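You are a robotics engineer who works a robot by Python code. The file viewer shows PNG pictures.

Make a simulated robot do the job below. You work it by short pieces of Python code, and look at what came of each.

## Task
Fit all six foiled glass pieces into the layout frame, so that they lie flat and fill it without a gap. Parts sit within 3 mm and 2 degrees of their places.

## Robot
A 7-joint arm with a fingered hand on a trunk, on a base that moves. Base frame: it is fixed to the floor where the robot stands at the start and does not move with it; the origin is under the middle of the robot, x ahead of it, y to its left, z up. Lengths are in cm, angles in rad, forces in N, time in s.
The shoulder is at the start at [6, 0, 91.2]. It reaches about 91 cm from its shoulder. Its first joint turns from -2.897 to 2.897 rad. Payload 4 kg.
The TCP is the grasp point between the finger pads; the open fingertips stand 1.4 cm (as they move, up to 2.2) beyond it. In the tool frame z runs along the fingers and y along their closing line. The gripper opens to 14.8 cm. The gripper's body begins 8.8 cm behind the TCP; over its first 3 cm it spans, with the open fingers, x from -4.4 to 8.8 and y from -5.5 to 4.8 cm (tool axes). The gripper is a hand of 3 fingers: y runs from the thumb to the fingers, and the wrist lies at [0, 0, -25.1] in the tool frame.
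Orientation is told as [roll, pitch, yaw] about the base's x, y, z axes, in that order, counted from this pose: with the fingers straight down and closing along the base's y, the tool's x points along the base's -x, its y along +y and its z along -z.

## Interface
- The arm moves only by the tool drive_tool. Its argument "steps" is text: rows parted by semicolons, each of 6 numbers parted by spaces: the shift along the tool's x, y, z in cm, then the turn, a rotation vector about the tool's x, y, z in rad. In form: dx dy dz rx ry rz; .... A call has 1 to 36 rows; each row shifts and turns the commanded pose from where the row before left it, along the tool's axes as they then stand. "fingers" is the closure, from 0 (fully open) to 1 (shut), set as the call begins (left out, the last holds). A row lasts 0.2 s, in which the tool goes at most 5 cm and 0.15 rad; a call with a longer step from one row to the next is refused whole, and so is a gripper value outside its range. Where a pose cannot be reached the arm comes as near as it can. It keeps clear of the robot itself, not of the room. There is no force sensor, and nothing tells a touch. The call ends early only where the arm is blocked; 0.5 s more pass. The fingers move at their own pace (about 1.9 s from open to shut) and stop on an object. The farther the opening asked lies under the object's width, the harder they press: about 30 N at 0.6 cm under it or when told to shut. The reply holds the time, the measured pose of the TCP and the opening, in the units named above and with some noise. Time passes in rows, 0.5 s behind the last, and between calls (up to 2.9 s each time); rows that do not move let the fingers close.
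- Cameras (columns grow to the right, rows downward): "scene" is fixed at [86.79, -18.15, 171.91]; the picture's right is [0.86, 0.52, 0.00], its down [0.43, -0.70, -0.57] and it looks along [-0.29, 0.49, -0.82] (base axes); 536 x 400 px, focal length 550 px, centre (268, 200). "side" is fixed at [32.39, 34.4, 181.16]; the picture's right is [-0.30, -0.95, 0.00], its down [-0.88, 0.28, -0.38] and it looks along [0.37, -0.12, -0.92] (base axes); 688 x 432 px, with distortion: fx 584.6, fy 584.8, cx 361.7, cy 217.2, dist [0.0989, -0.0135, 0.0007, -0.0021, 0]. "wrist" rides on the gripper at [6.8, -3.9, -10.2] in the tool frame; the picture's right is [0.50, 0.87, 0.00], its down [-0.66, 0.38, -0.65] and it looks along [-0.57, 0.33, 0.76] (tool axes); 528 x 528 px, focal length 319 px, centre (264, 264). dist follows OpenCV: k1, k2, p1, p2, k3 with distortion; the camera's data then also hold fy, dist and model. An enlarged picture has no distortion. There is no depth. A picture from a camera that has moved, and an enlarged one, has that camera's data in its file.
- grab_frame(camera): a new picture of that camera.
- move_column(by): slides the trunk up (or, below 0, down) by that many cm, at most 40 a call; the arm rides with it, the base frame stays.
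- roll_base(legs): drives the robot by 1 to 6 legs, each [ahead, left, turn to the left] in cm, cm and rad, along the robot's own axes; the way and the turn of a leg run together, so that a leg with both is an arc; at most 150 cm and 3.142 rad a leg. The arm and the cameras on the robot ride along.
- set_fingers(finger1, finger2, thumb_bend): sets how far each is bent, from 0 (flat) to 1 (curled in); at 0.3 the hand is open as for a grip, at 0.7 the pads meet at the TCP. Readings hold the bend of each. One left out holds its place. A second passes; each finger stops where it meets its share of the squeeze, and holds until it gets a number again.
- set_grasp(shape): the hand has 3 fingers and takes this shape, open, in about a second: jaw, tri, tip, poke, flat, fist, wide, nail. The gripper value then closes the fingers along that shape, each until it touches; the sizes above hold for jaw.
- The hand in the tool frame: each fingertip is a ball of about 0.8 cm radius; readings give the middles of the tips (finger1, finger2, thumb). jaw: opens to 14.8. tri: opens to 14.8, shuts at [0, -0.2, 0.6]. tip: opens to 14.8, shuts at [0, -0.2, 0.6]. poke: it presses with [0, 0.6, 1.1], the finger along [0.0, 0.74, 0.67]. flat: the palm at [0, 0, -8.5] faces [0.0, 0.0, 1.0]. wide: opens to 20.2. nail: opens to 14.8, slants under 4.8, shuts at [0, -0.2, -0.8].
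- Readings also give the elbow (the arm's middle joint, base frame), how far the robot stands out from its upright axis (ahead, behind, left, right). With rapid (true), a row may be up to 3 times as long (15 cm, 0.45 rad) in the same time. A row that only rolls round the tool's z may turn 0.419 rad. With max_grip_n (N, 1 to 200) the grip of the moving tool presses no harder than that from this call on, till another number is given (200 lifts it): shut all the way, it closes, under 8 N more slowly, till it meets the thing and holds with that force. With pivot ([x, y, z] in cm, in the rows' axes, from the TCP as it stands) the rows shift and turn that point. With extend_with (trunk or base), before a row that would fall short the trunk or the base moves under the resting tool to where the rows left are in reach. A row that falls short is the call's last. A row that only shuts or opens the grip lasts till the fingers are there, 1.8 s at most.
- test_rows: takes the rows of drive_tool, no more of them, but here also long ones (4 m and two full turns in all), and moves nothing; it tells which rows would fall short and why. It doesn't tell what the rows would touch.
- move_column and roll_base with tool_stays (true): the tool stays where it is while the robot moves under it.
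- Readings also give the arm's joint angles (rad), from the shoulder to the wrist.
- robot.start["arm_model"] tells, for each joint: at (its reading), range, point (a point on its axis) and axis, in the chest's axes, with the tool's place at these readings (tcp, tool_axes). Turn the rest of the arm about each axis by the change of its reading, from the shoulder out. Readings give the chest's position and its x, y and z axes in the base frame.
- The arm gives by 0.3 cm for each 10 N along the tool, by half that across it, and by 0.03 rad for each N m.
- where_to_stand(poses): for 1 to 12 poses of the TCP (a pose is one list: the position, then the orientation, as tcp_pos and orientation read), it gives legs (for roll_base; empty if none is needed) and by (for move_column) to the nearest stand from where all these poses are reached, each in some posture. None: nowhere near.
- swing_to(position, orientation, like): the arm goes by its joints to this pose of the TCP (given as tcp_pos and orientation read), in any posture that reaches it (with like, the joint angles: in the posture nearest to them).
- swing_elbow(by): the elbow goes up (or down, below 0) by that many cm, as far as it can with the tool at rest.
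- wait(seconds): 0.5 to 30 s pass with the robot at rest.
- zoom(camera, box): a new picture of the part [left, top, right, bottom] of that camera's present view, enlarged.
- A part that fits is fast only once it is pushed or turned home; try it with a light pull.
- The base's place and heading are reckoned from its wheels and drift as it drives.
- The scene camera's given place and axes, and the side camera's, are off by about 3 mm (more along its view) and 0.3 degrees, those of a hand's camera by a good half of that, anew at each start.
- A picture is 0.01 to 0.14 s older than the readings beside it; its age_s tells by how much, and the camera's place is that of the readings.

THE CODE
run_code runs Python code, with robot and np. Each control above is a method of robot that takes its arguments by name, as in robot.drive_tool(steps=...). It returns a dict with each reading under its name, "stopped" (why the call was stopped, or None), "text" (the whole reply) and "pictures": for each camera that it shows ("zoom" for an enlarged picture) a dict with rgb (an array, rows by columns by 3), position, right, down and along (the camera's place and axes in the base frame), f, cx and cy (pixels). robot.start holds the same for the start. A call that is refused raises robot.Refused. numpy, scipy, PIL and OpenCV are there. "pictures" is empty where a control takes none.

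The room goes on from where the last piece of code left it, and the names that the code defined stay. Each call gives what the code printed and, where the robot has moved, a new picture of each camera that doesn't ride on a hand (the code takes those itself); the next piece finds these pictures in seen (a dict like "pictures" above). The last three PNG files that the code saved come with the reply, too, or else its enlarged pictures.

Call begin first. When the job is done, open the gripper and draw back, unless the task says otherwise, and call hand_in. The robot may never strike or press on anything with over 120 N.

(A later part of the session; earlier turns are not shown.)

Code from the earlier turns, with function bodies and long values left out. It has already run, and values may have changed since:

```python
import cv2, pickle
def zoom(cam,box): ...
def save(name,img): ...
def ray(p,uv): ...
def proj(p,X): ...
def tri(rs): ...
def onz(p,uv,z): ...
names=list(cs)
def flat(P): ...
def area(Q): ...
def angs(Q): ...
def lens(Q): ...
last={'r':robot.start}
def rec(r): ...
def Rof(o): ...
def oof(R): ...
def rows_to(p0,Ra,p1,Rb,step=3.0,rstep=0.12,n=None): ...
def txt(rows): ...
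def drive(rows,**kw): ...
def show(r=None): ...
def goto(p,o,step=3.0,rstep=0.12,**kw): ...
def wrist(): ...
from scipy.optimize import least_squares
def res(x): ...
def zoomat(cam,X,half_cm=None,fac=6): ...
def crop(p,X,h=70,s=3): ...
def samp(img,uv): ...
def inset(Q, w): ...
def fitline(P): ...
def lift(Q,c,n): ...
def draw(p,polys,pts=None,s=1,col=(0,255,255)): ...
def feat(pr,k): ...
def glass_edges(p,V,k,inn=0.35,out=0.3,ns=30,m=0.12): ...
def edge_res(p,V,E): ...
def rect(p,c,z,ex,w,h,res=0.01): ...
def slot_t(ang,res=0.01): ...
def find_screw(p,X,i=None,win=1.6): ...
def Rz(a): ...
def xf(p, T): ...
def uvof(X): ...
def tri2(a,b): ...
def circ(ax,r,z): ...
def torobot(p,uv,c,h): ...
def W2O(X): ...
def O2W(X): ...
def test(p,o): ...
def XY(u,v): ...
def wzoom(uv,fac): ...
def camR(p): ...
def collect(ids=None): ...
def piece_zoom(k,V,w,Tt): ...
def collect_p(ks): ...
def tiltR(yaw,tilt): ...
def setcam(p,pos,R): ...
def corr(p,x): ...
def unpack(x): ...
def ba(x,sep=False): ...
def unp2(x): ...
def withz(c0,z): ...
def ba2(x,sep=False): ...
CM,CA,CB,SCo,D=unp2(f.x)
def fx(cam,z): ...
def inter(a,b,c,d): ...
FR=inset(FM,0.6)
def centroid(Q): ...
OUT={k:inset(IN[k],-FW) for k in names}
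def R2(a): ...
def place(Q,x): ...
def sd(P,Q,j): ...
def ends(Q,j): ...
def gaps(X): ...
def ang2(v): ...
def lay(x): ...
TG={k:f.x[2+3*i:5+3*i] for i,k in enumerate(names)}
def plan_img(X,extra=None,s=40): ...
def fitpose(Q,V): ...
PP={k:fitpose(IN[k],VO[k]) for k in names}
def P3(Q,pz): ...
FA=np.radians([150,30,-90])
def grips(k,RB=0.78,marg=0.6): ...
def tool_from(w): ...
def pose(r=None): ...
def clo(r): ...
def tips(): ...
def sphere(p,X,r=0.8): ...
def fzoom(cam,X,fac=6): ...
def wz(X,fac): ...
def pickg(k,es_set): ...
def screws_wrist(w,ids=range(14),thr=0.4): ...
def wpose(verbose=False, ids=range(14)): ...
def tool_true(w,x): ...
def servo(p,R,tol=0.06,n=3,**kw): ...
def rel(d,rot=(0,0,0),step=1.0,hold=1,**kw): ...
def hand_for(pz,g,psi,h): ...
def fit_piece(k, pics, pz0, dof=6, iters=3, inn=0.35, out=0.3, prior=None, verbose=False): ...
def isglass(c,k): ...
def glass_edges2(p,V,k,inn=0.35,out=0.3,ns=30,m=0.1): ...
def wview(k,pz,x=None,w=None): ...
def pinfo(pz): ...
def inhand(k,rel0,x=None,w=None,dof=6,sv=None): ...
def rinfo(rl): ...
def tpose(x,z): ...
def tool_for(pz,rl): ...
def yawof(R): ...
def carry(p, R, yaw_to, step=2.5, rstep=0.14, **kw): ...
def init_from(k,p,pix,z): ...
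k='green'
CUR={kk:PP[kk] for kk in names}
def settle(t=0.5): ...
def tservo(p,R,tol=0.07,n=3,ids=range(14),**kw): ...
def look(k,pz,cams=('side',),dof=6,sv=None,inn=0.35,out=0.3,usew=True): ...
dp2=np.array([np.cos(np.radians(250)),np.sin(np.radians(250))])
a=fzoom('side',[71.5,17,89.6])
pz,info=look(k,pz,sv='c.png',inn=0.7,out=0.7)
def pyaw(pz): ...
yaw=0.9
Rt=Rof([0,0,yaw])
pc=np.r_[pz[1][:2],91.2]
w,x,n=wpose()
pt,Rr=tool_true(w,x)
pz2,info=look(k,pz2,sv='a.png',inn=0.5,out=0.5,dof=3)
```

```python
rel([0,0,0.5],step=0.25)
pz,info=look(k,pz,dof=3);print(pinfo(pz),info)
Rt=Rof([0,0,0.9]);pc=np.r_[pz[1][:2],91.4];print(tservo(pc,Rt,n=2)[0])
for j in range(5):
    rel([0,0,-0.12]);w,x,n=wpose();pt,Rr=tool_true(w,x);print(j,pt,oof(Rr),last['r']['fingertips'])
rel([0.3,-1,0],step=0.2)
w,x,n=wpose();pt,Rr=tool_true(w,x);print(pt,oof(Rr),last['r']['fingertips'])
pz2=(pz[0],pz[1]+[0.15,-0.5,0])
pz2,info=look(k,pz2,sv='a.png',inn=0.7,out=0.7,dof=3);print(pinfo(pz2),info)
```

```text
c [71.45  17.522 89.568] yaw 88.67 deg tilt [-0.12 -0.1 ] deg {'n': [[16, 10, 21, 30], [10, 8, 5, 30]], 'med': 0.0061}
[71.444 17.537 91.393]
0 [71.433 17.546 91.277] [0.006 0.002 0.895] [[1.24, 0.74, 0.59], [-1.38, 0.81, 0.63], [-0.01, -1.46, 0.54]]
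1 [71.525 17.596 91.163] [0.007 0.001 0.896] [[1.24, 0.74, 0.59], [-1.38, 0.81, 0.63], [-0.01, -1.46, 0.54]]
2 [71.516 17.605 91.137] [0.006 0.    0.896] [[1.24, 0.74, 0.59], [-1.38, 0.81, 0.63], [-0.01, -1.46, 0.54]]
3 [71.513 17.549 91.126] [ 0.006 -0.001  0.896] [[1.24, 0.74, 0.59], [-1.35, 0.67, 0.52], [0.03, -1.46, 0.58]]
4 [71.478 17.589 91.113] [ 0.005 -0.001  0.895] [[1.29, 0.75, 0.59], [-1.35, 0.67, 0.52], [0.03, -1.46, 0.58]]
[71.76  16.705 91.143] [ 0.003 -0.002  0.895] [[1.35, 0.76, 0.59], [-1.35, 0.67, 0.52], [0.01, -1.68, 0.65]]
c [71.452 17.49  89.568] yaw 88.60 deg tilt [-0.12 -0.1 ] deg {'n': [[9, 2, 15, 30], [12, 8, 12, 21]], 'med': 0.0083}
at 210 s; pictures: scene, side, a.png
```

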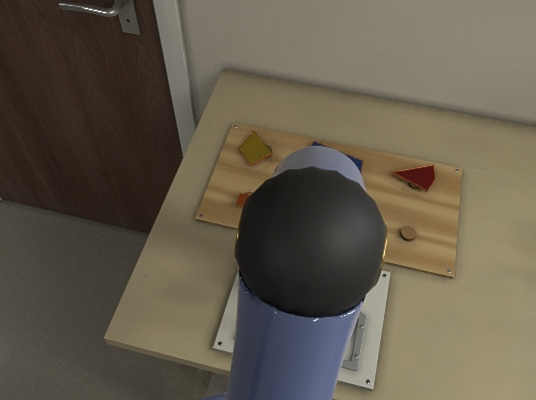

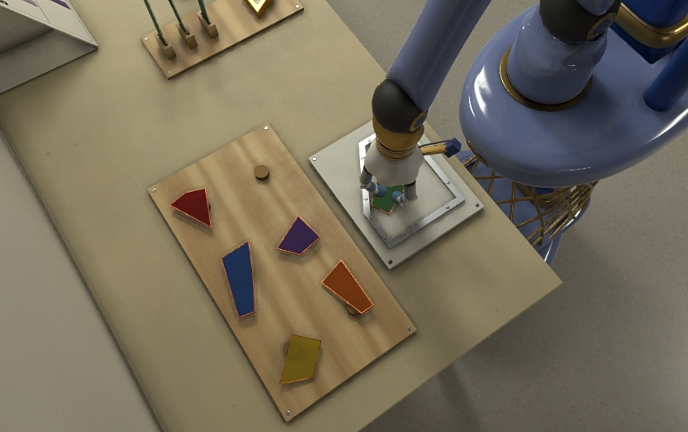

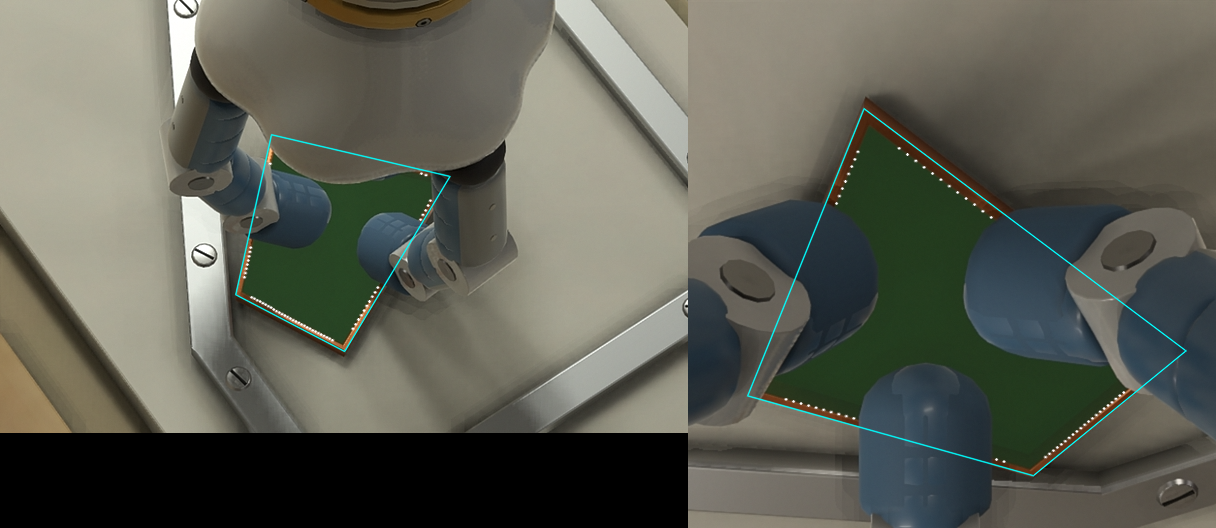

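```python
rel([0,0,4],step=1)
ims=[]
for c in (0.0,0.4,0.66):
    drive([[0]*6]*2,fingers=c);ft=np.array(last['r']['fingertips']);tp=tips()
    row=[]
    for i in (0,1,2):
        z=wz(tp[i],4.5);row.append(draw(z,[sphere(z,tp[i])]))
    ims.append(np.hstack(row))
save('a.png',np.clip(np.vstack(ims)[:,:,:].astype(float)*1.7,0,255).astype(np.uint8)[::1,::1][:1584,:1584][...][0:1584][::1].copy()[0:1584,0:1584][::1,::1][:, :][0:1584] if False else cv2.resize(np.clip(np.vstack(ims)*1.7,0,255).astype(np.uint8),None,fx=0.85,fy=0.85,interpolation=cv2.INTER_AREA))
z=fzoom('side',tp.mean(0));save('b.png',draw(z,[sphere(z,X) for X in tp],s=2))
```

```text
at 217 s; pictures: scene, side, a.png, b.png
```

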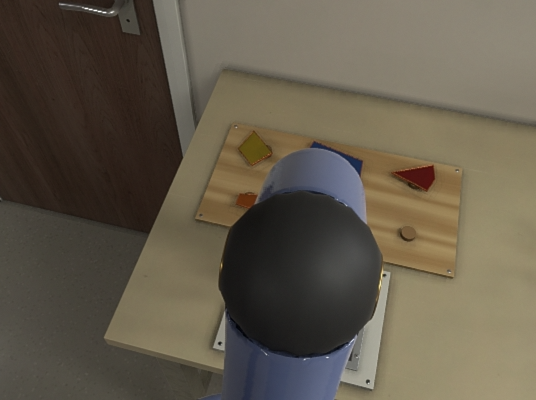

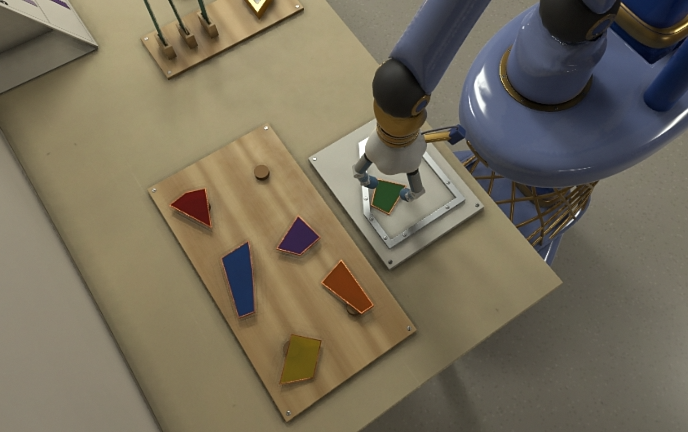

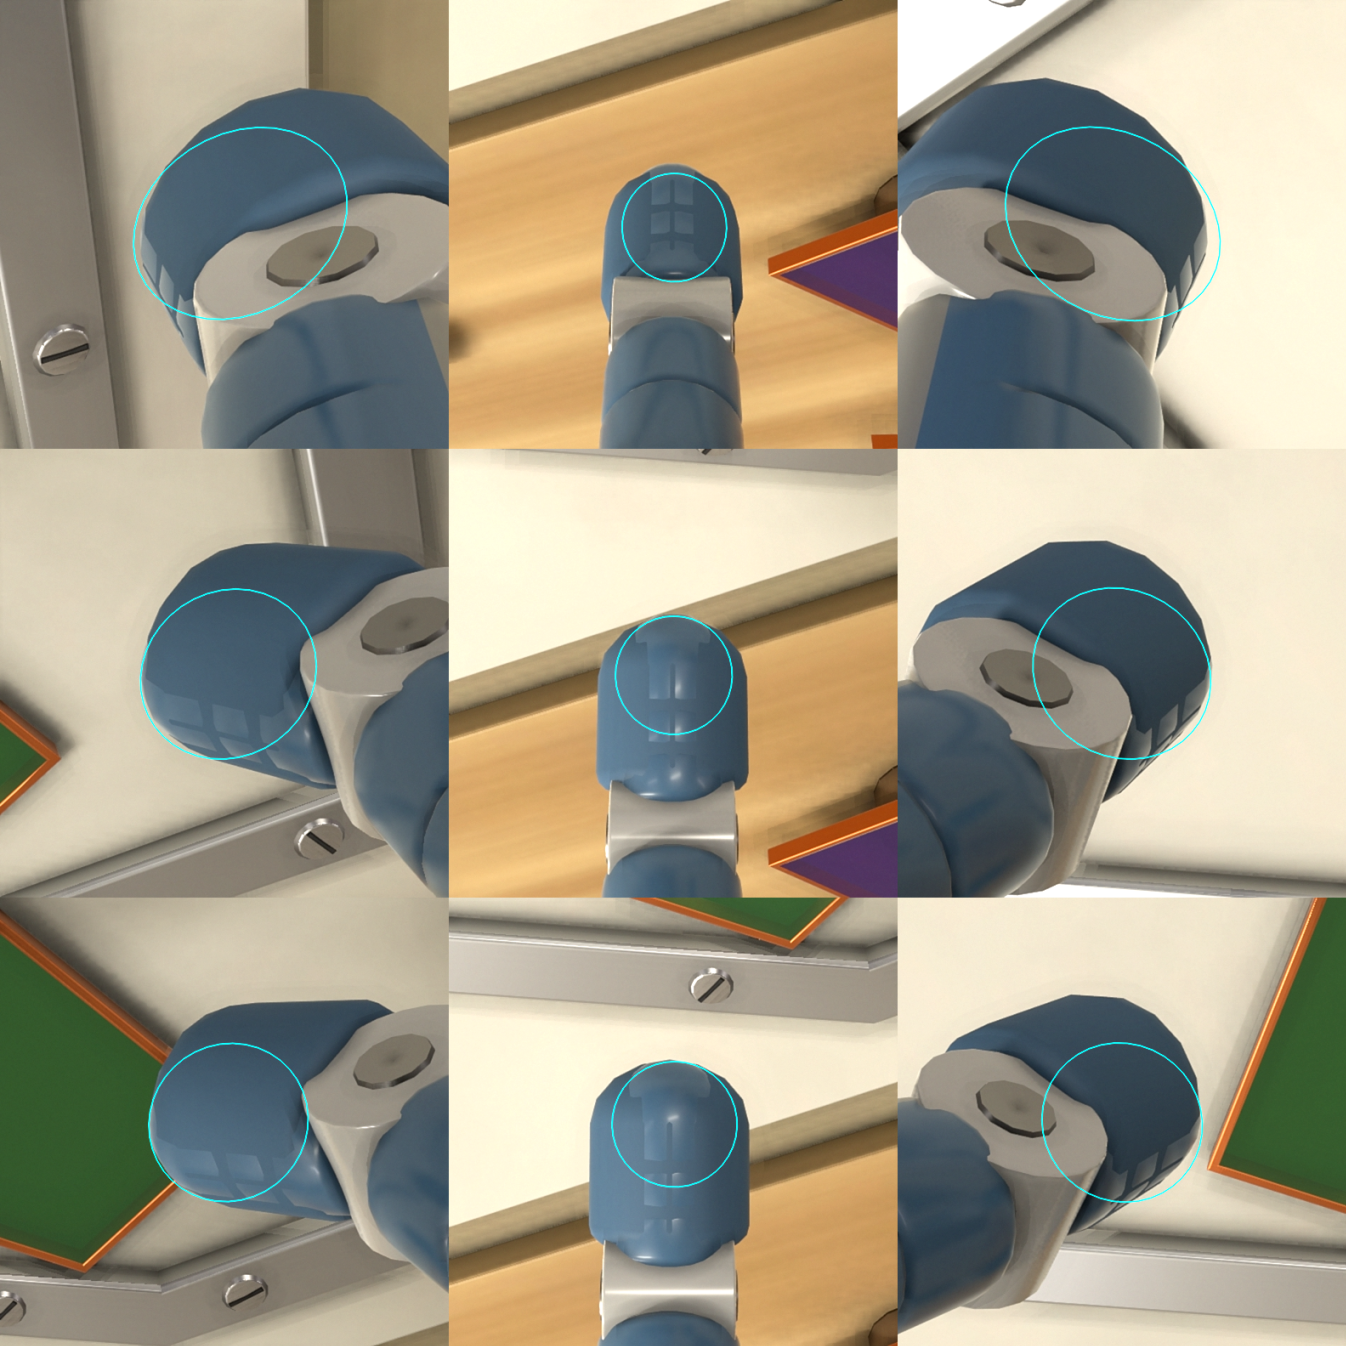

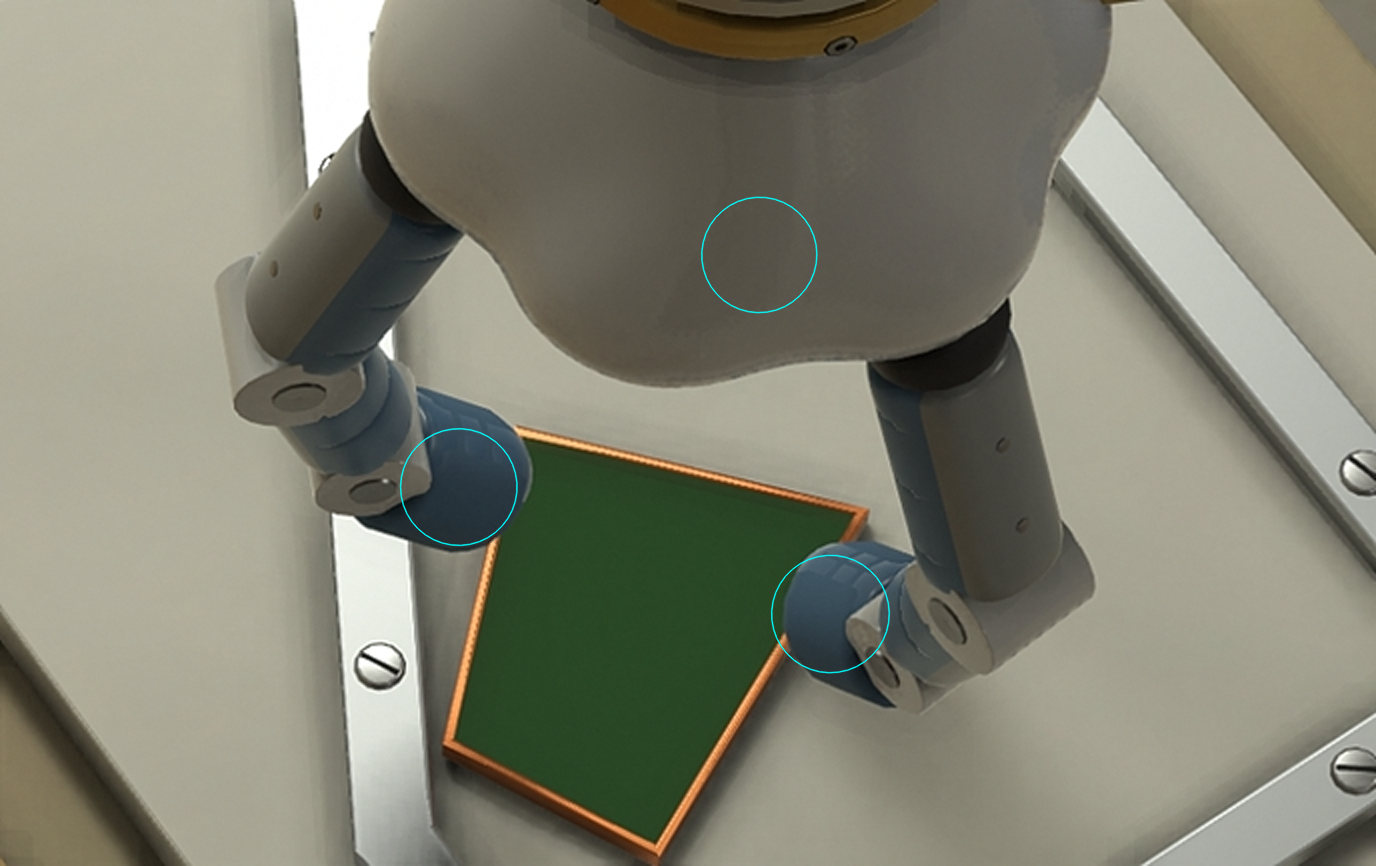

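```python
def family(k,es,RB=0.98,off=0.18):
    Q=OUT[k];d=np.roll(Q,-1,0)-Q;Ls=np.linalg.norm(d,axis=1);d=d/Ls[:,None];N=np.c_[-d[:,1],d[:,0]];c0=(N*Q).sum(1)+RB
    out=[];es=list(es)
    for th in np.radians(np.arange(-180,180,1.0)):
        U=np.c_[np.cos(th+FA),np.sin(th+FA)];cs_=(N[es]*U).sum(1)
        if cs_.min()<0.35: continue
        x=np.linalg.solve(np.c_[N[es],cs_],c0[es]);B=x[:2]+x[2]*U
        t=np.array([(B[i]-Q[e])@d[e] for i,e in enumerate(es)]);mg=np.minimum(t,Ls[es]-t)
        C=B-RB*N[es];bary=np.linalg.solve(np.r_[C.T,[[1,1,1]]],[0,0,1])
        mis=np.degrees(np.arctan2(N[es][:,0]*U[:,1]-N[es][:,1]*U[:,0],cs_))
        out.append(dict(es=es,th=th,c=x[:2],r=x[2]-off,mis=mis,mg=mg,bary=bary,B=B,t=t))
    return out
def pg(k,g): print(k,g['es'],'th',round(np.degrees(g['th'])),'c',g['c'].round(2),'r',g['r'].round(3),'mis',g['mis'].round(),'mg',g['mg'].round(2),'bary',g['bary'].round(2),'z',P3(g['B'],PP[k])[:,2].round(2))
for kk,es in [('green',(1,2,0)),('purple',(1,3,0)),('red',(1,2,0)),('red',(0,1,3)),('blue',(0,3,4)),('blue',(1,3,4)),('orange',(0,2,3)),('yellow',(2,3,1)),('yellow',(2,3,0)),('yellow',(1,3,0))]:
    G=family(kk,es);i=int(np.argmin([g['r'] for g in G]));j=int(np.argmin([np.abs(g['mis']).max() for g in G]))
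    for q in (max(j-8,0),j,min(j+8,len(G)-1)): pg(kk,G[q])
    print('   min r:',end='');pg(kk,G[i])
```

```text
green [1, 2, 0] th 75 c [-0.23 -0.14] r 3.287 mis [-14. -29.  13.] mg [1.92 1.58 1.87] bary [0.32 0.31 0.37] z [90.19 90.19 90.19]
green [1, 2, 0] th 83 c [-0.06 -0.2 ] r 3.244 mis [ -6. -21.  21.] mg [2.59 1.95 1.39] bary [0.34 0.34 0.32] z [90.19 90.19 90.19]
green [1, 2, 0] th 91 c [ 0.12 -0.26] r 3.268 mis [  2. -13.  29.] mg [2.04 2.31 0.92] bary [0.34 0.38 0.27] z [90.19 90.19 90.19]
   min r:green [1, 2, 0] th 84 c [-0.03 -0.21] r 3.243 mis [ -5. -20.  22.] mg [2.62 2.   1.33] bary [0.34 0.34 0.31] z [90.19 90.19 90.19]
purple [1, 3, 0] th 27 c [-0.27 -0.18] r 3.408 mis [-29.  14.   0.] mg [0.16 2.55 2.2 ] bary [0.24 0.38 0.37] z [90.17 90.17 90.17]
purple [1, 3, 0] th 35 c [-0.07 -0.14] r 3.389 mis [-21.  22.   8.] mg [0.67 2.19 2.69] bary [0.3  0.34 0.37] z [90.17 90.17 90.17]
purple [1, 3, 0] th 43 c [ 0.13 -0.11] r 3.439 mis [-13.  30.  16.] mg [1.19 1.82 2.  ] bary [0.35 0.3  0.34] z [90.17 90.17 90.17]
   min r:purple [1, 3, 0] th 33 c [-0.12 -0.15] r 3.387 mis [-23.  20.   6.] mg [0.54 2.28 2.72] bary [0.28 0.35 0.37] z [90.17 90.17 90.17]
red [1, 2, 0] th -18 c [0.7  0.05] r 3.217 mis [ -1. -14. -14.] mg [ 3.1  -0.56  2.92] bary [0.44 0.16 0.4 ] z [90.19 90.19 90.19]
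red [1, 2, 0] th -10 c [0.64 0.09] r 3.17 mis [ 7. -6. -6.] mg [ 3.58 -0.03  2.51] bary [0.45 0.18 0.37] z [90.19 90.19 90.19]
red [1, 2, 0] th -2 c [0.58 0.13] r 3.19 mis [15.  2.  2.] mg [4.06 0.5  2.11] bary [0.45 0.2  0.35] z [90.19 90.19 90.19]
   min r:red [1, 2, 0] th -8 c [0.63 0.1 ] r 3.169 mis [ 9. -4. -4.] mg [3.7  0.1  2.41] bary [0.45 0.18 0.37] z [90.19 90.19 90.19]
red [0, 1, 3] th 93 c [ 0.44 -0.11] r 3.206 mis [-23. -10.   8.] mg [3.68 2.87 0.69] bary [0.38 0.39 0.24] z [90.19 90.19 90.19]
red [0, 1, 3] th 101 c [ 0.58 -0.  ] r 3.17 mis [-15.  -2.  16.] mg [3.09 3.17 0.12] bary [0.4  0.41 0.19] z [90.19 90.19 90.19]
red [0, 1, 3] th 109 c [0.71 0.11] r 3.2 mis [-7.  6. 24.] mg [ 2.5   3.46 -0.45] bary [0.41 0.44 0.15] z [90.19 90.19 90.19]
   min r:red [0, 1, 3] th 101 c [ 0.58 -0.  ] r 3.17 mis [-15.  -2.  16.] mg [3.09 3.17 0.12] bary [0.4  0.41 0.19] z [90.19 90.19 90.19]
blue [0, 3, 4] th 80 c [ 2.71 -0.3 ] r 3.495 mis [-34.  17. -28.] mg [-0.31  2.75  1.53] bary [ 0.67  0.54 -0.2 ] z [90.19 90.19 90.19]
blue [0, 3, 4] th 88 c [ 2.47 -0.07] r 3.435 mis [-26.  25. -20.] mg [-0.09  3.42  2.31] bary [ 0.6   0.57 -0.17] z [90.19 90.19 90.19]
blue [0, 3, 4] th 96 c [2.24 0.15] r 3.446 mis [-18.  33. -12.] mg [0.12 4.09 2.19] bary [ 0.54  0.57 -0.11] z [90.19 90.19 90.19]
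   min r:blue [0, 3, 4] th 91 c [2.39 0.01] r 3.431 mis [-23.  28. -17.] mg [-0.02  3.67  2.6 ] bary [ 0.58  0.57 -0.15] z [90.19 90.19 90.19]
blue [1, 3, 4] th 78 c [ 2.77 -0.35] r 3.508 mis [-32.  15. -30.] mg [0.27 2.57 1.35] bary [ 0.7   0.53 -0.23] z [90.19 90.19 90.19]
blue [1, 3, 4] th 86 c [ 2.53 -0.12] r 3.439 mis [-24.  23. -22.] mg [0.07 3.25 2.12] bary [ 0.62  0.57 -0.19] z [90.19 90.19 90.19]
blue [1, 3, 4] th 94 c [2.3  0.09] r 3.441 mis [-16.  31. -14.] mg [-0.14  3.93  2.38] bary [ 0.56  0.58 -0.14] z [90.19 90.19 90.19]
   min r:blue [1, 3, 4] th 90 c [ 2.41 -0.02] r 3.431 mis [-20.  27. -18.] mg [-0.04  3.59  2.5 ] bary [ 0.59  0.58 -0.17] z [90.19 90.19 90.19]
orange [0, 2, 3] th 106 c [1.58 0.58] r 3.249 mis [-29.  13. -17.] mg [4.74 3.06 1.83] bary [ 0.55  0.48 -0.03] z [89.91 89.79 89.01]
orange [0, 2, 3] th 114 c [1.43 0.7 ] r 3.2 mis [-21.  21.  -9.] mg [4.41 3.56 2.49] bary [ 0.52  0.49 -0.01] z [89.86 89.88 89.03]
orange [0, 2, 3] th 122 c [1.27 0.82] r 3.218 mis [-13.  29.  -1.] mg [4.08 4.06 2.04] bary [0.5  0.5  0.01] z [89.8  89.96 89.05]
   min r:orange [0, 2, 3] th 116 c [1.39 0.73] r 3.198 mis [-19.  23.  -7.] mg [4.33 3.68 2.53] bary [ 0.51  0.49 -0.01] z [89.84 89.9  89.04]
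yellow [2, 3, 1] th -7 c [-0.56  0.5 ] r 3.769 mis [-30. -38.  21.] mg [1.27 1.6  2.57] bary [0.24 0.34 0.42] z [89.42 90.83 89.38]
yellow [2, 3, 1] th 1 c [-0.41  0.11] r 3.725 mis [-22. -30.  29.] mg [2.16 1.75 1.78] bary [0.31 0.34 0.35] z [89.31 90.81 89.49]
yellow [2, 3, 1] th 9 c [-0.26 -0.28] r 3.758 mis [-14. -22.  37.] mg [2.14 1.91 0.98] bary [0.37 0.37 0.26] z [89.2  90.79 89.61]
   min r:yellow [2, 3, 1] th 2 c [-0.39  0.06] r 3.725 mis [-21. -29.  30.] mg [2.27 1.77 1.68] bary [0.32 0.35 0.34] z [89.3  90.81 89.51]
yellow [2, 3, 0] th 34 c [-0.02 -1.09] r 4.06 mis [ 11.   3. -27.] mg [-0.39  3.01 -0.4 ] bary [0.3  0.56 0.14] z [88.88 90.63 90.  ]
yellow [2, 3, 0] th 42 c [-0.17 -0.91] r 4.044 mis [ 19.  11. -19.] mg [-0.8   3.7   0.23] bary [0.23 0.55 0.22] z [88.82 90.51 90.12]
yellow [2, 3, 0] th 50 c [-0.32 -0.73] r 4.111 mis [ 27.  19. -11.] mg [-1.21  2.89  0.87] bary [0.18 0.51 0.31] z [88.77 90.39 90.25]
   min r:yellow [2, 3, 0] th 40 c [-0.14 -0.96] r 4.04 mis [ 17.   9. -21.] mg [-0.69  3.61  0.07] bary [0.24 0.55 0.2 ] z [88.84 90.54 90.09]
yellow [1, 3, 0] th 53 c [ 0.12 -0.53] r 3.777 mis [-39.  22.  -8.] mg [0.2  3.1  1.53] bary [0.26 0.43 0.31] z [88.97 90.42 90.38]
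yellow [1, 3, 0] th 61 c [ 0.26 -0.29] r 3.734 mis [-31.  30.  -0.] mg [0.68 2.63 2.35] bary [0.31 0.36 0.33] z [89.04 90.36 90.54]
yellow [1, 3, 0] th 69 c [ 0.39 -0.05] r 3.768 mis [-23.  38.   8.] mg [1.17 2.16 1.62] bary [0.37 0.31 0.32] z [89.11 90.29 90.7 ]
   min r:yellow [1, 3, 0] th 61 c [ 0.26 -0.29] r 3.734 mis [-31.  30.  -0.] mg [0.68 2.63 2.35] bary [0.31 0.36 0.33] z [89.04 90.36 90.54]
at 217 s; pictures: none, as the robot has not moved
```

```python
def getg(k,es,thd):
    return min(family(k,es),key=lambda g:abs((np.degrees(g['th'])-thd+180)%360-180))
def hand_for(pz,g,psi,h):
    return pz[0]@np.r_[g['c'],h+0.6]+pz[1],pz[0]@Rof([0,0,psi])
def relpose(k,pz_guess,sv=None,dof=6,inn=0.35,out=0.3):
    w=wrist();pt,Rt=tool_true(w,CM)
    a=wview(k,pz_guess,CM,w);pz,Es,info=fit_piece(k,[a],pz_guess,dof=dof,inn=inn,out=out)
    if sv: save(sv,draw(a,[],np.vstack(Es[0])))
    return (Rt.T@pz[0],Rt.T@(pz[1]-pt)),pz,info
def pservo(k,pz,p,R,tol=0.07,n=3):
    # servo the tool against the piece itself as the landmark (its pose pz is known)
    for i in range(n+1):
        rl,pzm,info=relpose(k,pz,dof=4);pt,Rt=pose()
        pt=pt+(pz[1]-pzm[1])
        if i==n or np.linalg.norm(pt-p)<tol: break
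        drive(rows_to(pt,Rt,np.array(p,float),R,0.6,0.05)+[[0]*6])
    return pt-p,info
def radii(): 
    f=np.array(last['r']['fingertips']);return np.hypot(f[:,0],f[:,1]).round(2),f[:,2],last['r']['width']
k='purple';g=getg(k,(1,3,0),37);psi=g['th']+2*np.pi/3
p,R=hand_for(PP[k],g,psi,-0.2);print(p,psi)
carry(p+[0,0,5],R,psi,fingers=clo(g['r']+0.7))
goto(p+[0,0,2.2],R,step=1.0);print(pservo(k,PP[k],p+[0,0,2.0],R,n=1))
rel([0,0,-2],step=0.5);print(pservo(k,PP[k],p,R))
RL,pz,info=relpose(k,PP[k],sv='a.png');print(rinfo(RL),info,radii())
for rc in (3.4,3.2):
    drive([[0]*6]*4,fingers=clo(rc),max_grip_n=15)
    RL,pz,info=relpose(k,pz,sv='b.png');print(rc,rinfo(RL),info,radii())
save('c.png',fzoom('side',pz[1])['rgb'])
```

```text
[68.246 33.826 90.572] 2.7401669256310974
(array([-0.014,  0.011, -0.094]), {'n': [[30, 30, 30, 30]], 'med': 0.0017})
(array([ 0.005,  0.001, -0.021]), {'n': [[17, 30, 30, 30]], 'med': 0.0011})
rel c [ 0.04  -0.129 -0.377] yaw -157.16 deg tilt [-0.11 -0.17] deg {'n': [[18, 30, 30, 30]], 'med': 0.0012} (array([4.23, 4.12, 4.11]), array([0.59, 0.65, 0.58]), 6.59)
3.4 rel c [ 0.054 -0.152 -0.388] yaw -156.44 deg tilt [-0.   -0.25] deg {'n': [[22, 30, 30, 30]], 'med': 0.0014} (array([3.42, 3.43, 3.53]), array([0.65, 0.61, 0.56]), 5.25)
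3.2 rel c [ 0.109 -0.178 -0.386] yaw -156.90 deg tilt [ 0.22 -0.63] deg {'n': [[21, 30, 30, 30]], 'med': 0.0019} (array([3.29, 3.39, 3.31]), array([0.56, 0.65, 0.58]), 5.04)
at 227 s; pictures: scene, side, a.png, b.png, c.png
```

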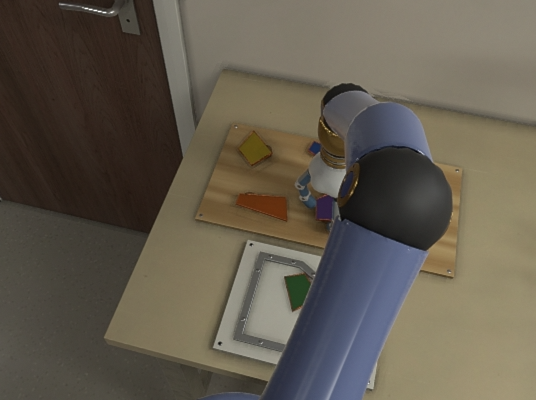

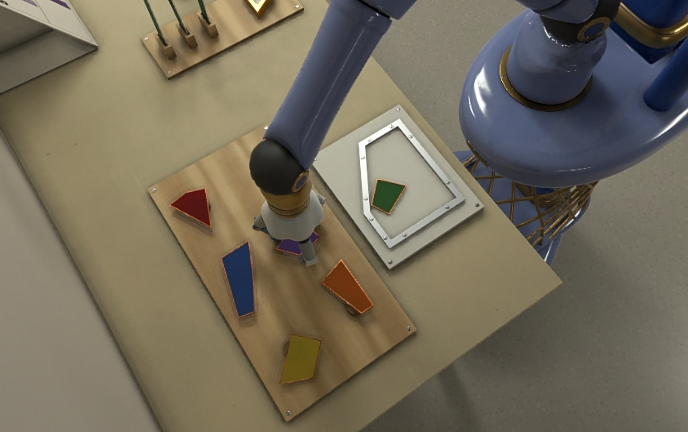

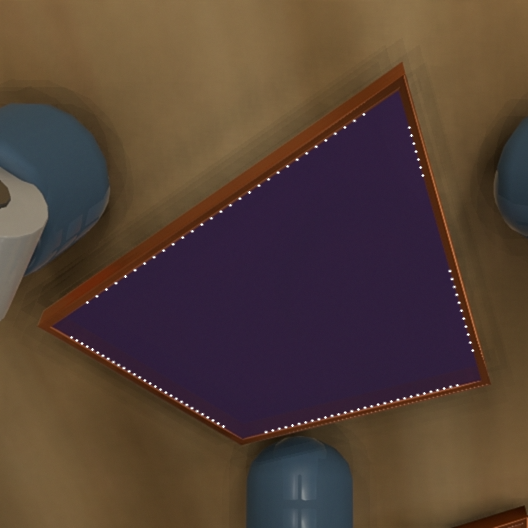

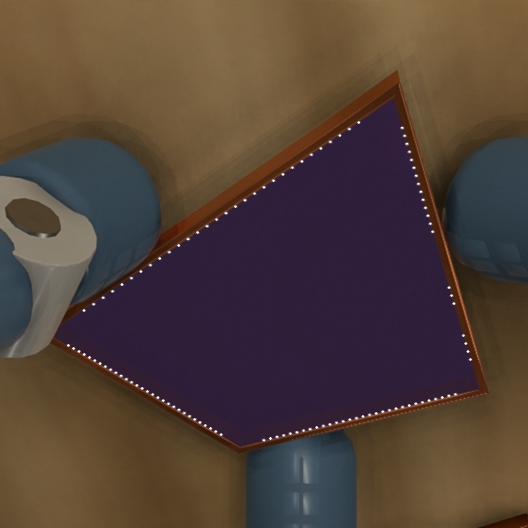

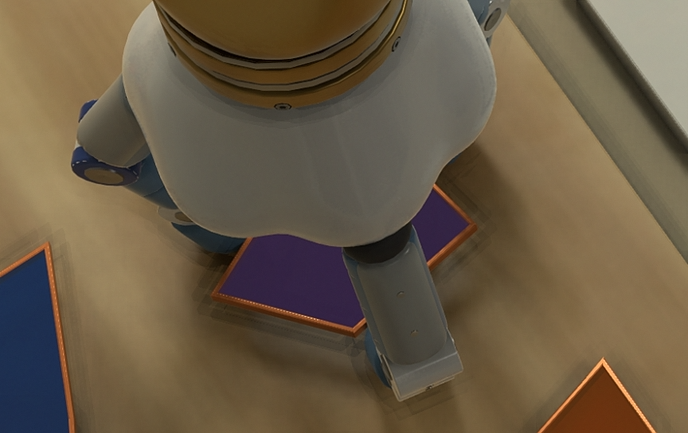

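```python
def inh(k,RL,sv=None):
    pt,Rt=pose();return relpose(k,(Rt@RL[0],Rt@RL[1]+pt),sv=sv)
def rep(tag=''):
    global RL,pz
    RL,pz,info=inh(k,RL,'a.png');print(tag,last['r']['time_s'],rinfo(RL),'z',pz[1][2].round(2),info['n'],radii())
drive([[0]*6]*4,fingers=clo(3.04),max_grip_n=15);rep('closed')
rel([0,0,0.35],step=0.15);rep('lifted')
for j in range(3):
    settle(2);rep('wait')
for j in range(2):
    drive([[0,0,0,0,0,0.12]]*3+[[0,0,0,0,0,-0.12]]*6+[[0,0,0,0,0,0.12]]*3);rep('turn')
```

```text
closed 228.6 rel c [ 0.208 -0.306 -0.276] yaw -155.67 deg tilt [ 1.22 -0.94] deg z 90.16 [[17, 24, 30, 20]] (array([2.89, 3.09, 3.09]), array([0.48, 0.5 , 0.5 ]), 4.89)
lifted 229.5 rel c [ 0.208 -0.308 -0.274] yaw -155.75 deg tilt [ 1.26 -0.95] deg z 90.54 [[15, 24, 30, 20]] (array([2.89, 3.09, 3.09]), array([0.48, 0.5 , 0.5 ]), 4.89)
wait 231.5 rel c [ 0.232 -0.356 -0.272] yaw -156.43 deg tilt [ 1.5  -1.25] deg z 90.53 [[14, 23, 29, 20]] (array([2.86, 3.04, 3.19]), array([0.5 , 0.57, 0.45]), 4.9)
wait 233.5 rel c [ 0.216 -0.389 -0.299] yaw -156.10 deg tilt [ 0.59 -1.28] deg z 90.5 [[18, 23, 29, 20]] (array([2.86, 3.04, 3.19]), array([0.5 , 0.57, 0.45]), 4.84)
wait 235.5 rel c [ 0.182 -0.37  -0.305] yaw -156.02 deg tilt [ 0.21 -0.96] deg z 90.49 [[15, 23, 30, 20]] (array([2.92, 3.04, 3.19]), array([0.48, 0.57, 0.45]), 4.86)
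turn 238.3 rel c [ 0.188 -0.378 -0.316] yaw -156.17 deg tilt [ 0.24 -1.12] deg z 90.54 [[17, 23, 29, 20]] (array([2.87, 3.07, 3.19]), array([0.48, 0.47, 0.45]), 4.84)
turn 241.2 rel c [ 0.19  -0.373 -0.329] yaw -156.25 deg tilt [ 0.48 -0.67] deg z 90.66 [[18, 24, 30, 20]] (array([3.02, 3.16, 3.19]), array([0.55, 0.51, 0.45]), 4.83)
at 241 s; pictures: scene, side, a.png
```

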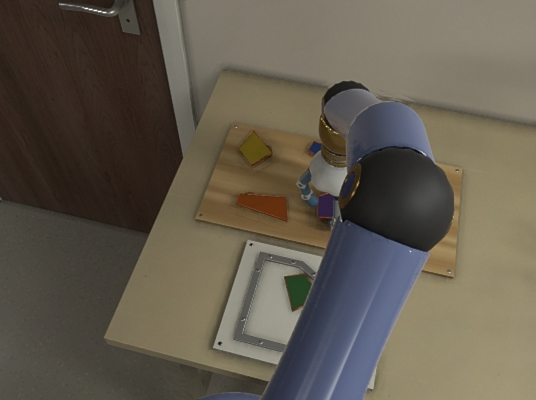

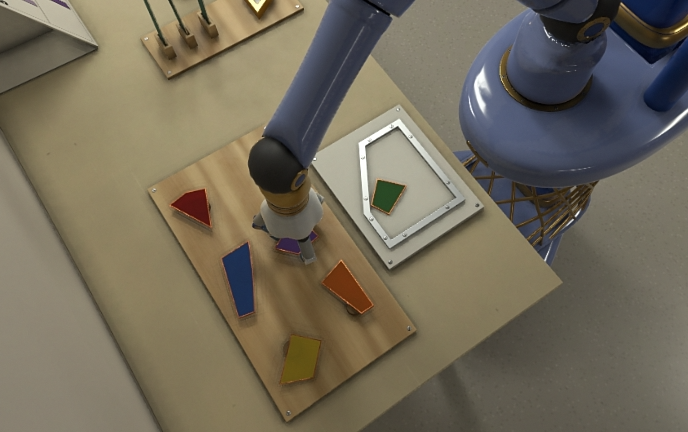

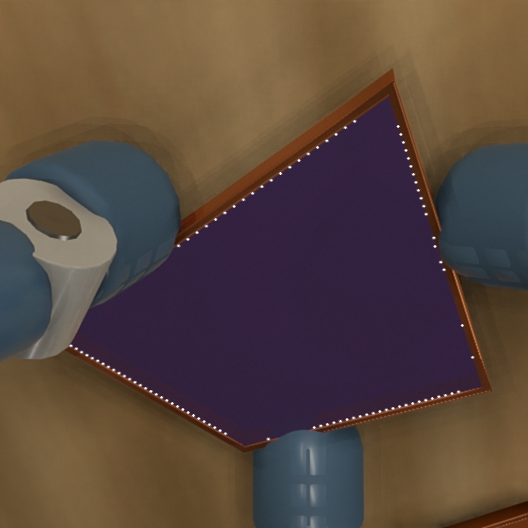

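```python
d=PP[k][1]+[0,0,0.2]-pz[1];rel(d,step=0.2);rep('lowered');print(pinfo(pz),pinfo(PP[k]))
drive([[0]*6]*3,fingers=clo(3.21));rep('light');print(pinfo(pz))
for j in range(3):
    settle(2);rep('wait')
for j in range(2):
    drive([[0,0,0,0,0,0.12]]*3+[[0,0,0,0,0,-0.12]]*6+[[0,0,0,0,0,0.12]]*3);rep('turn')
print(pinfo(pz))
```

```text
lowered 242.1 rel c [ 0.185 -0.39  -0.324] yaw -155.84 deg tilt [ 0.44 -0.95] deg z 90.41 [[17, 23, 30, 20]] (array([2.95, 2.98, 3.19]), array([0.52, 0.5 , 0.45]), 4.83)
c [68.23  34.021 90.412] yaw 1.29 deg tilt [-0.39  0.89] deg c [68.265 33.961 90.172] yaw 0.00 deg tilt [0. 0.] deg
light 243.2 rel c [ 0.214 -0.37  -0.393] yaw -155.77 deg tilt [ 0.13 -0.56] deg z 90.34 [[19, 30, 30, 30]] (array([3.11, 3.26, 3.42]), array([0.65, 0.63, 0.6 ]), 5.06)
c [68.207 34.005 90.342] yaw 1.37 deg tilt [-0.26  0.45] deg
wait 245.2 rel c [ 0.247 -0.416 -0.402] yaw -155.72 deg tilt [ 1.19 -1.  ] deg z 90.32 [[17, 30, 30, 28]] (array([3.05, 3.26, 3.42]), array([0.52, 0.63, 0.6 ]), 4.88)
wait 247.2 rel c [ 0.275 -0.398 -0.456] yaw -155.23 deg tilt [ 0.6  -0.59] deg z 90.28 [[21, 30, 30, 30]] (array([3.05, 3.26, 3.42]), array([0.52, 0.63, 0.6 ]), 4.89)
wait 249.2 rel c [ 0.277 -0.389 -0.442] yaw -155.35 deg tilt [ 1.43 -0.7 ] deg z 90.29 [[22, 30, 30, 30]] (array([2.94, 3.26, 3.42]), array([0.45, 0.63, 0.6 ]), 5.02)
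turn 252.1 rel c [ 0.271 -0.381 -0.453] yaw -155.04 deg tilt [ 0.74 -0.94] deg z 90.13 [[21, 30, 30, 30]] (array([3.08, 3.26, 3.42]), array([0.6 , 0.63, 0.6 ]), 4.88)
turn 254.9 rel c [ 0.256 -0.383 -0.466] yaw -154.93 deg tilt [ 0.35 -0.49] deg z 90.08 [[18, 30, 30, 30]] (array([3.08, 3.26, 3.42]), array([0.6 , 0.63, 0.6 ]), 4.88)
c [68.014 33.888 90.085] yaw 1.97 deg tilt [-0.29  0.31] deg
at 255 s; pictures: scene, side, a.png
```

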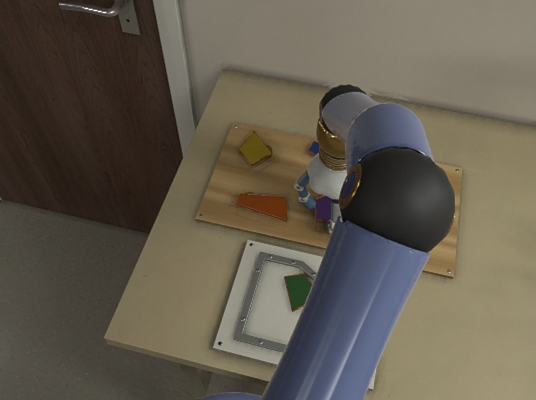

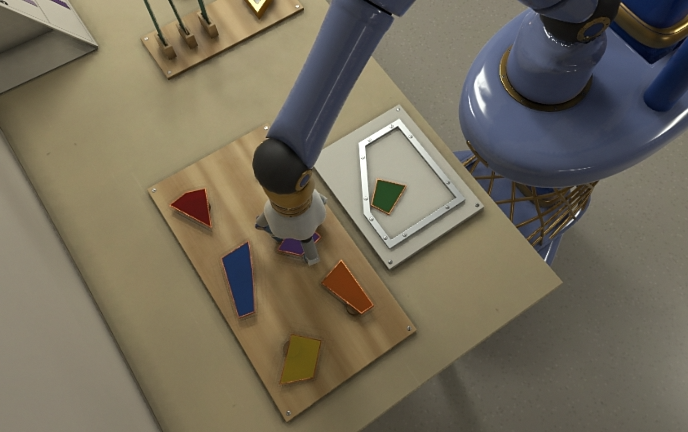

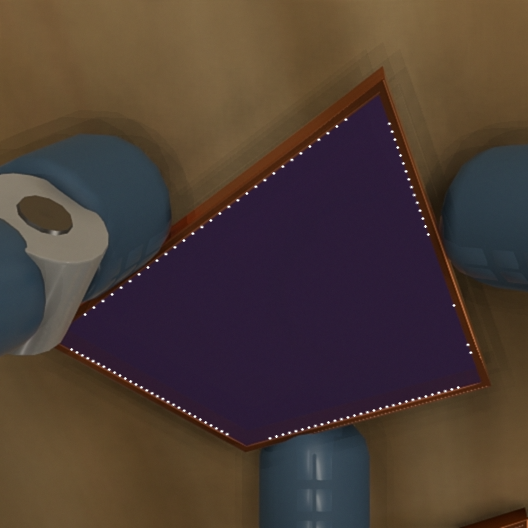

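```python
def sidefit(k,pz,dof=3,sv=None,inn=0.35,out=0.3):
    return look(k,pz,dof=dof,sv=sv,usew=False,inn=inn,out=out)
settle();rep('before')
w=wrist();a=wview(k,pz,CM,w)
s=fzoom('side',pz[1]);pzs,Es,info=fit_piece(k,[s],(pz[0],np.r_[pz[1][:2],90.2]),dof=3);print('side',pinfo(pzs),info)
RLb=RL
drive([[0]*6]*3,fingers=clo(3.9));rep('released')
s=fzoom('side',pz[1]);pzs,Es,info=fit_piece(k,[s],(Rz(pyaw(pz)),np.r_[pz[1][:2],90.18]),dof=3);print('side',pinfo(pzs),info)
save('b.png',draw(s,[P3(OUT[k],pzs)]))
```

```text
before 255.4 rel c [ 0.259 -0.388 -0.465] yaw -154.91 deg tilt [ 0.33 -0.51] deg z 90.14 [[18, 30, 30, 30]] (array([3.08, 3.26, 3.42]), array([0.6 , 0.63, 0.6 ]), 4.88)
side c [68.104 33.894 90.2  ] yaw 2.23 deg tilt [-0.27  0.35] deg {'n': [[5, 11, 30, 9]], 'med': 0.0014}
released 257.0 rel c [ 0.256 -0.389 -0.463] yaw -154.75 deg tilt [ 0.04 -0.25] deg z 90.14 [[12, 30, 30, 30]] (array([3.88, 4.  , 3.99]), array([0.55, 0.65, 0.57]), 6.17)
side c [68.104 33.893 90.18 ] yaw 2.41 deg tilt [0. 0.] deg {'n': [[5, 10, 30, 9]], 'med': 0.0017}
at 257 s; pictures: scene, side, a.png, b.png
```

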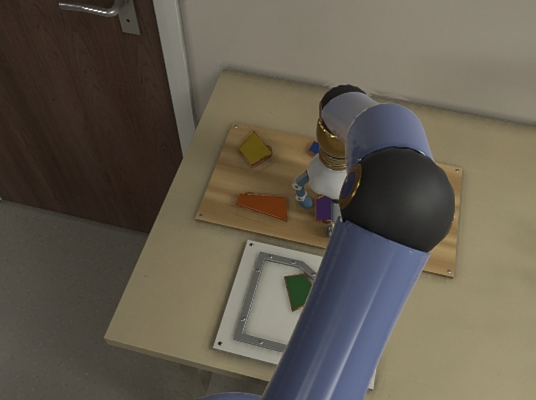

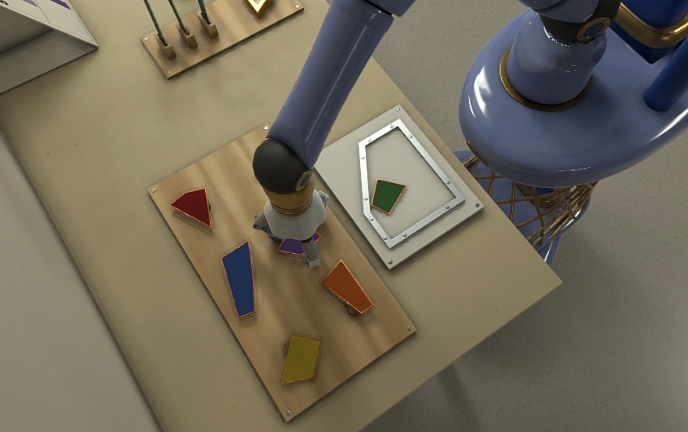

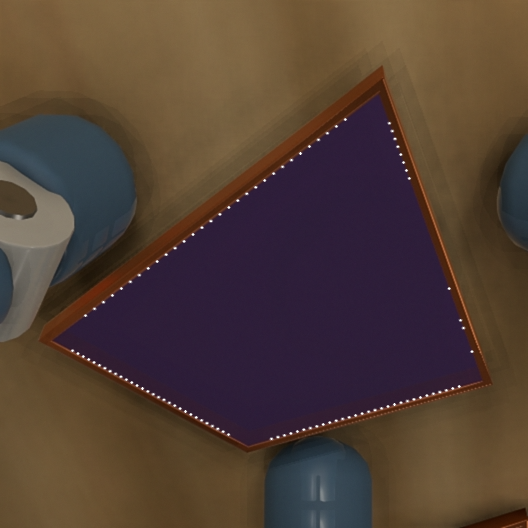

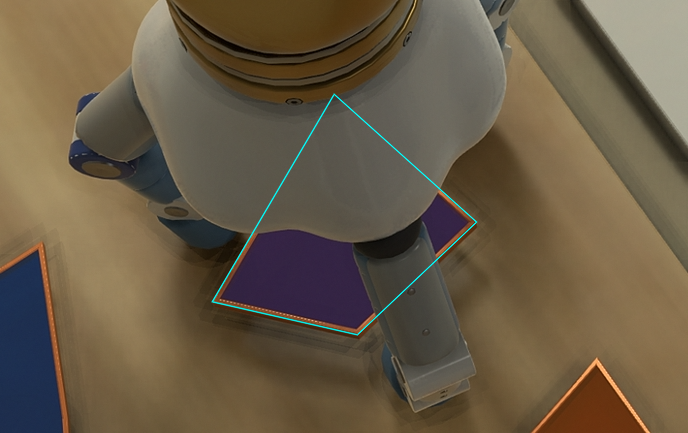

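```python
def layout(gf):
    f=least_squares(lambda x:np.r_[lay(np.r_[gf,x])[:22]*3,lay(np.r_[gf,x])[22:]],np.r_[0.1,np.concatenate([TG[k] for k in names])])
    return {k:f.x[1+3*i:4+3*i] for i,k in enumerate(names)},f.x[0]
TG2,gi=layout(0.11);print(gi,{k:(TG2[k]-TG[k]).round(3) for k in names})
ZTOUCH=1.58;ZRIM=89.67
def pick(k,g,psi,h=-0.2,dr=0.27,pre=0.6,approach=True,N=12):
    global RL,pz
    P=CUR[k];p,R=hand_for(P,g,psi,h);up=P[0][:,2]
    if approach:
        carry(p+up*3.0,R,psi+pyaw(P),fingers=clo(g['r']+pre))
        print('above',pservo(k,P,p+up*2.0,R,n=2,tol=0.12))
        rel(-up*2,step=0.5)
    print('at',pservo(k,P,p,R,n=4))
    RL,pz,info=relpose(k,P,sv='b.png');print('pre',rinfo(RL),info,radii())
    drive([[0]*6]*4,fingers=clo(g['r']-dr),max_grip_n=N);rep('closed')
def err(pz,x):
    dy=(x[2]-pyaw(pz)+np.pi)%(2*np.pi)-np.pi
    return np.r_[x[:2]-pz[1][:2],dy]
def held(k,sv=None,side=True):
    # world pose of the held piece from the wrist (with screws) and side cameras
    global RL,pz
    w,x,n=wpose();pt,Rt=tool_true(w,x);pg_=(Rt@RL[0],Rt@RL[1]+pt)
    pics=[wview(k,pg_,x,w)]+([fzoom('side',pg_[1],5.5)] if side else [])
    pz,Es,info=fit_piece(k,pics,pg_)
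    RL=(Rt.T@pz[0],Rt.T@(pz[1]-pt));info['screws']=n
    if sv:
        ims=[draw(p,[P3(OUT[k],pz)],np.vstack(E)) for p,E in zip(pics,Es)]
        H=max(i.shape[0] for i in ims);save(sv,np.hstack([np.pad(i,((0,H-i.shape[0]),(0,0),(0,0))) for i in ims]))
    return pz,pt,Rt,info
def tipz(pt,Rt):
    f=np.array(last['r']['fingertips'])@Rt.T+pt;return f[:,2]-0.98
def hover(k,x,yaw_hint,ztcp=91.9):
    P=tpose(x,90);p,R=tool_for(P,RL);p[2]=ztcp
    y=yawof(R);y+=2*np.pi*np.round((yaw_hint-y)/(2*np.pi))
    carry(p,R,y)
CUR[k]=pzs
g=getg(k,(1,3,0),37);psi=g['th']+2*np.pi/3
pick(k,g,psi,h=-0.22,approach=False)
rel([0,0,1.4],step=0.4);rep('lifted');print(last['r']['tcp_pos'])
assert sum(map(sum,inh(k,RL)[2]['n']))>40 and RL[1][2]<0.5
hover(k,TG2[k],0.49);drive([[0]*6])
pz,pt,Rt,info=held(k,'c.png');print(last['r']['time_s'],rinfo(RL),pinfo(pz),info,'err',err(pz,TG2[k]),tipz(pt,Rt))
```

```text
0.10198544293983512 {'yellow': array([0.011, 0.045, 0.   ]), 'blue': array([ 0.053, -0.034,  0.   ]), 'red': array([-0.026,  0.044, -0.   ]), 'green': array([-0.033, -0.046,  0.   ]), 'purple': array([0.035, 0.036, 0.001]), 'orange': array([-0.048,  0.022,  0.   ])}
at (array([ 0.05 , -0.021, -0.029]), {'n': [[16, 30, 30, 30]], 'med': 0.0011})
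pre rel c [ 0.09  -0.133 -0.354] yaw -156.80 deg tilt [0.29 0.17] deg {'n': [[11, 30, 30, 30]], 'med': 0.0009} (array([3.88, 4.  , 3.99]), array([0.55, 0.65, 0.57]), 6.2)
closed 259.6 rel c [ 0.087 -0.192 -0.316] yaw -156.11 deg tilt [ 0.68 -0.06] deg z 90.23 [[21, 30, 30, 24]] (array([3.18, 3.2 , 3.12]), array([0.49, 0.67, 0.64]), 4.89)
lifted 261.1 rel c [ 0.13  -0.22  -0.308] yaw -155.83 deg tilt [ 0.66 -0.16] deg z 91.55 [[17, 26, 30, 22]] (array([3.16, 3.2 , 3.08]), array([0.53, 0.67, 0.55]), 4.79)
[68.11, 33.82, 91.83]
266.6 rel c [ 0.148 -0.278 -0.287] yaw -155.26 deg tilt [0.06 0.39] deg c [79.183 15.898 91.88 ] yaw -129.18 deg tilt [-1.01  0.32] deg {'n': [[30, 28, 24, 24], [15, 13, 0, 5]], 'med': 0.0029, 'screws': 3} err [ 0.07   0.119 -0.015] [90.604 90.544 90.613]
at 267 s; pictures: scene, side, b.png, a.png, c.png
```

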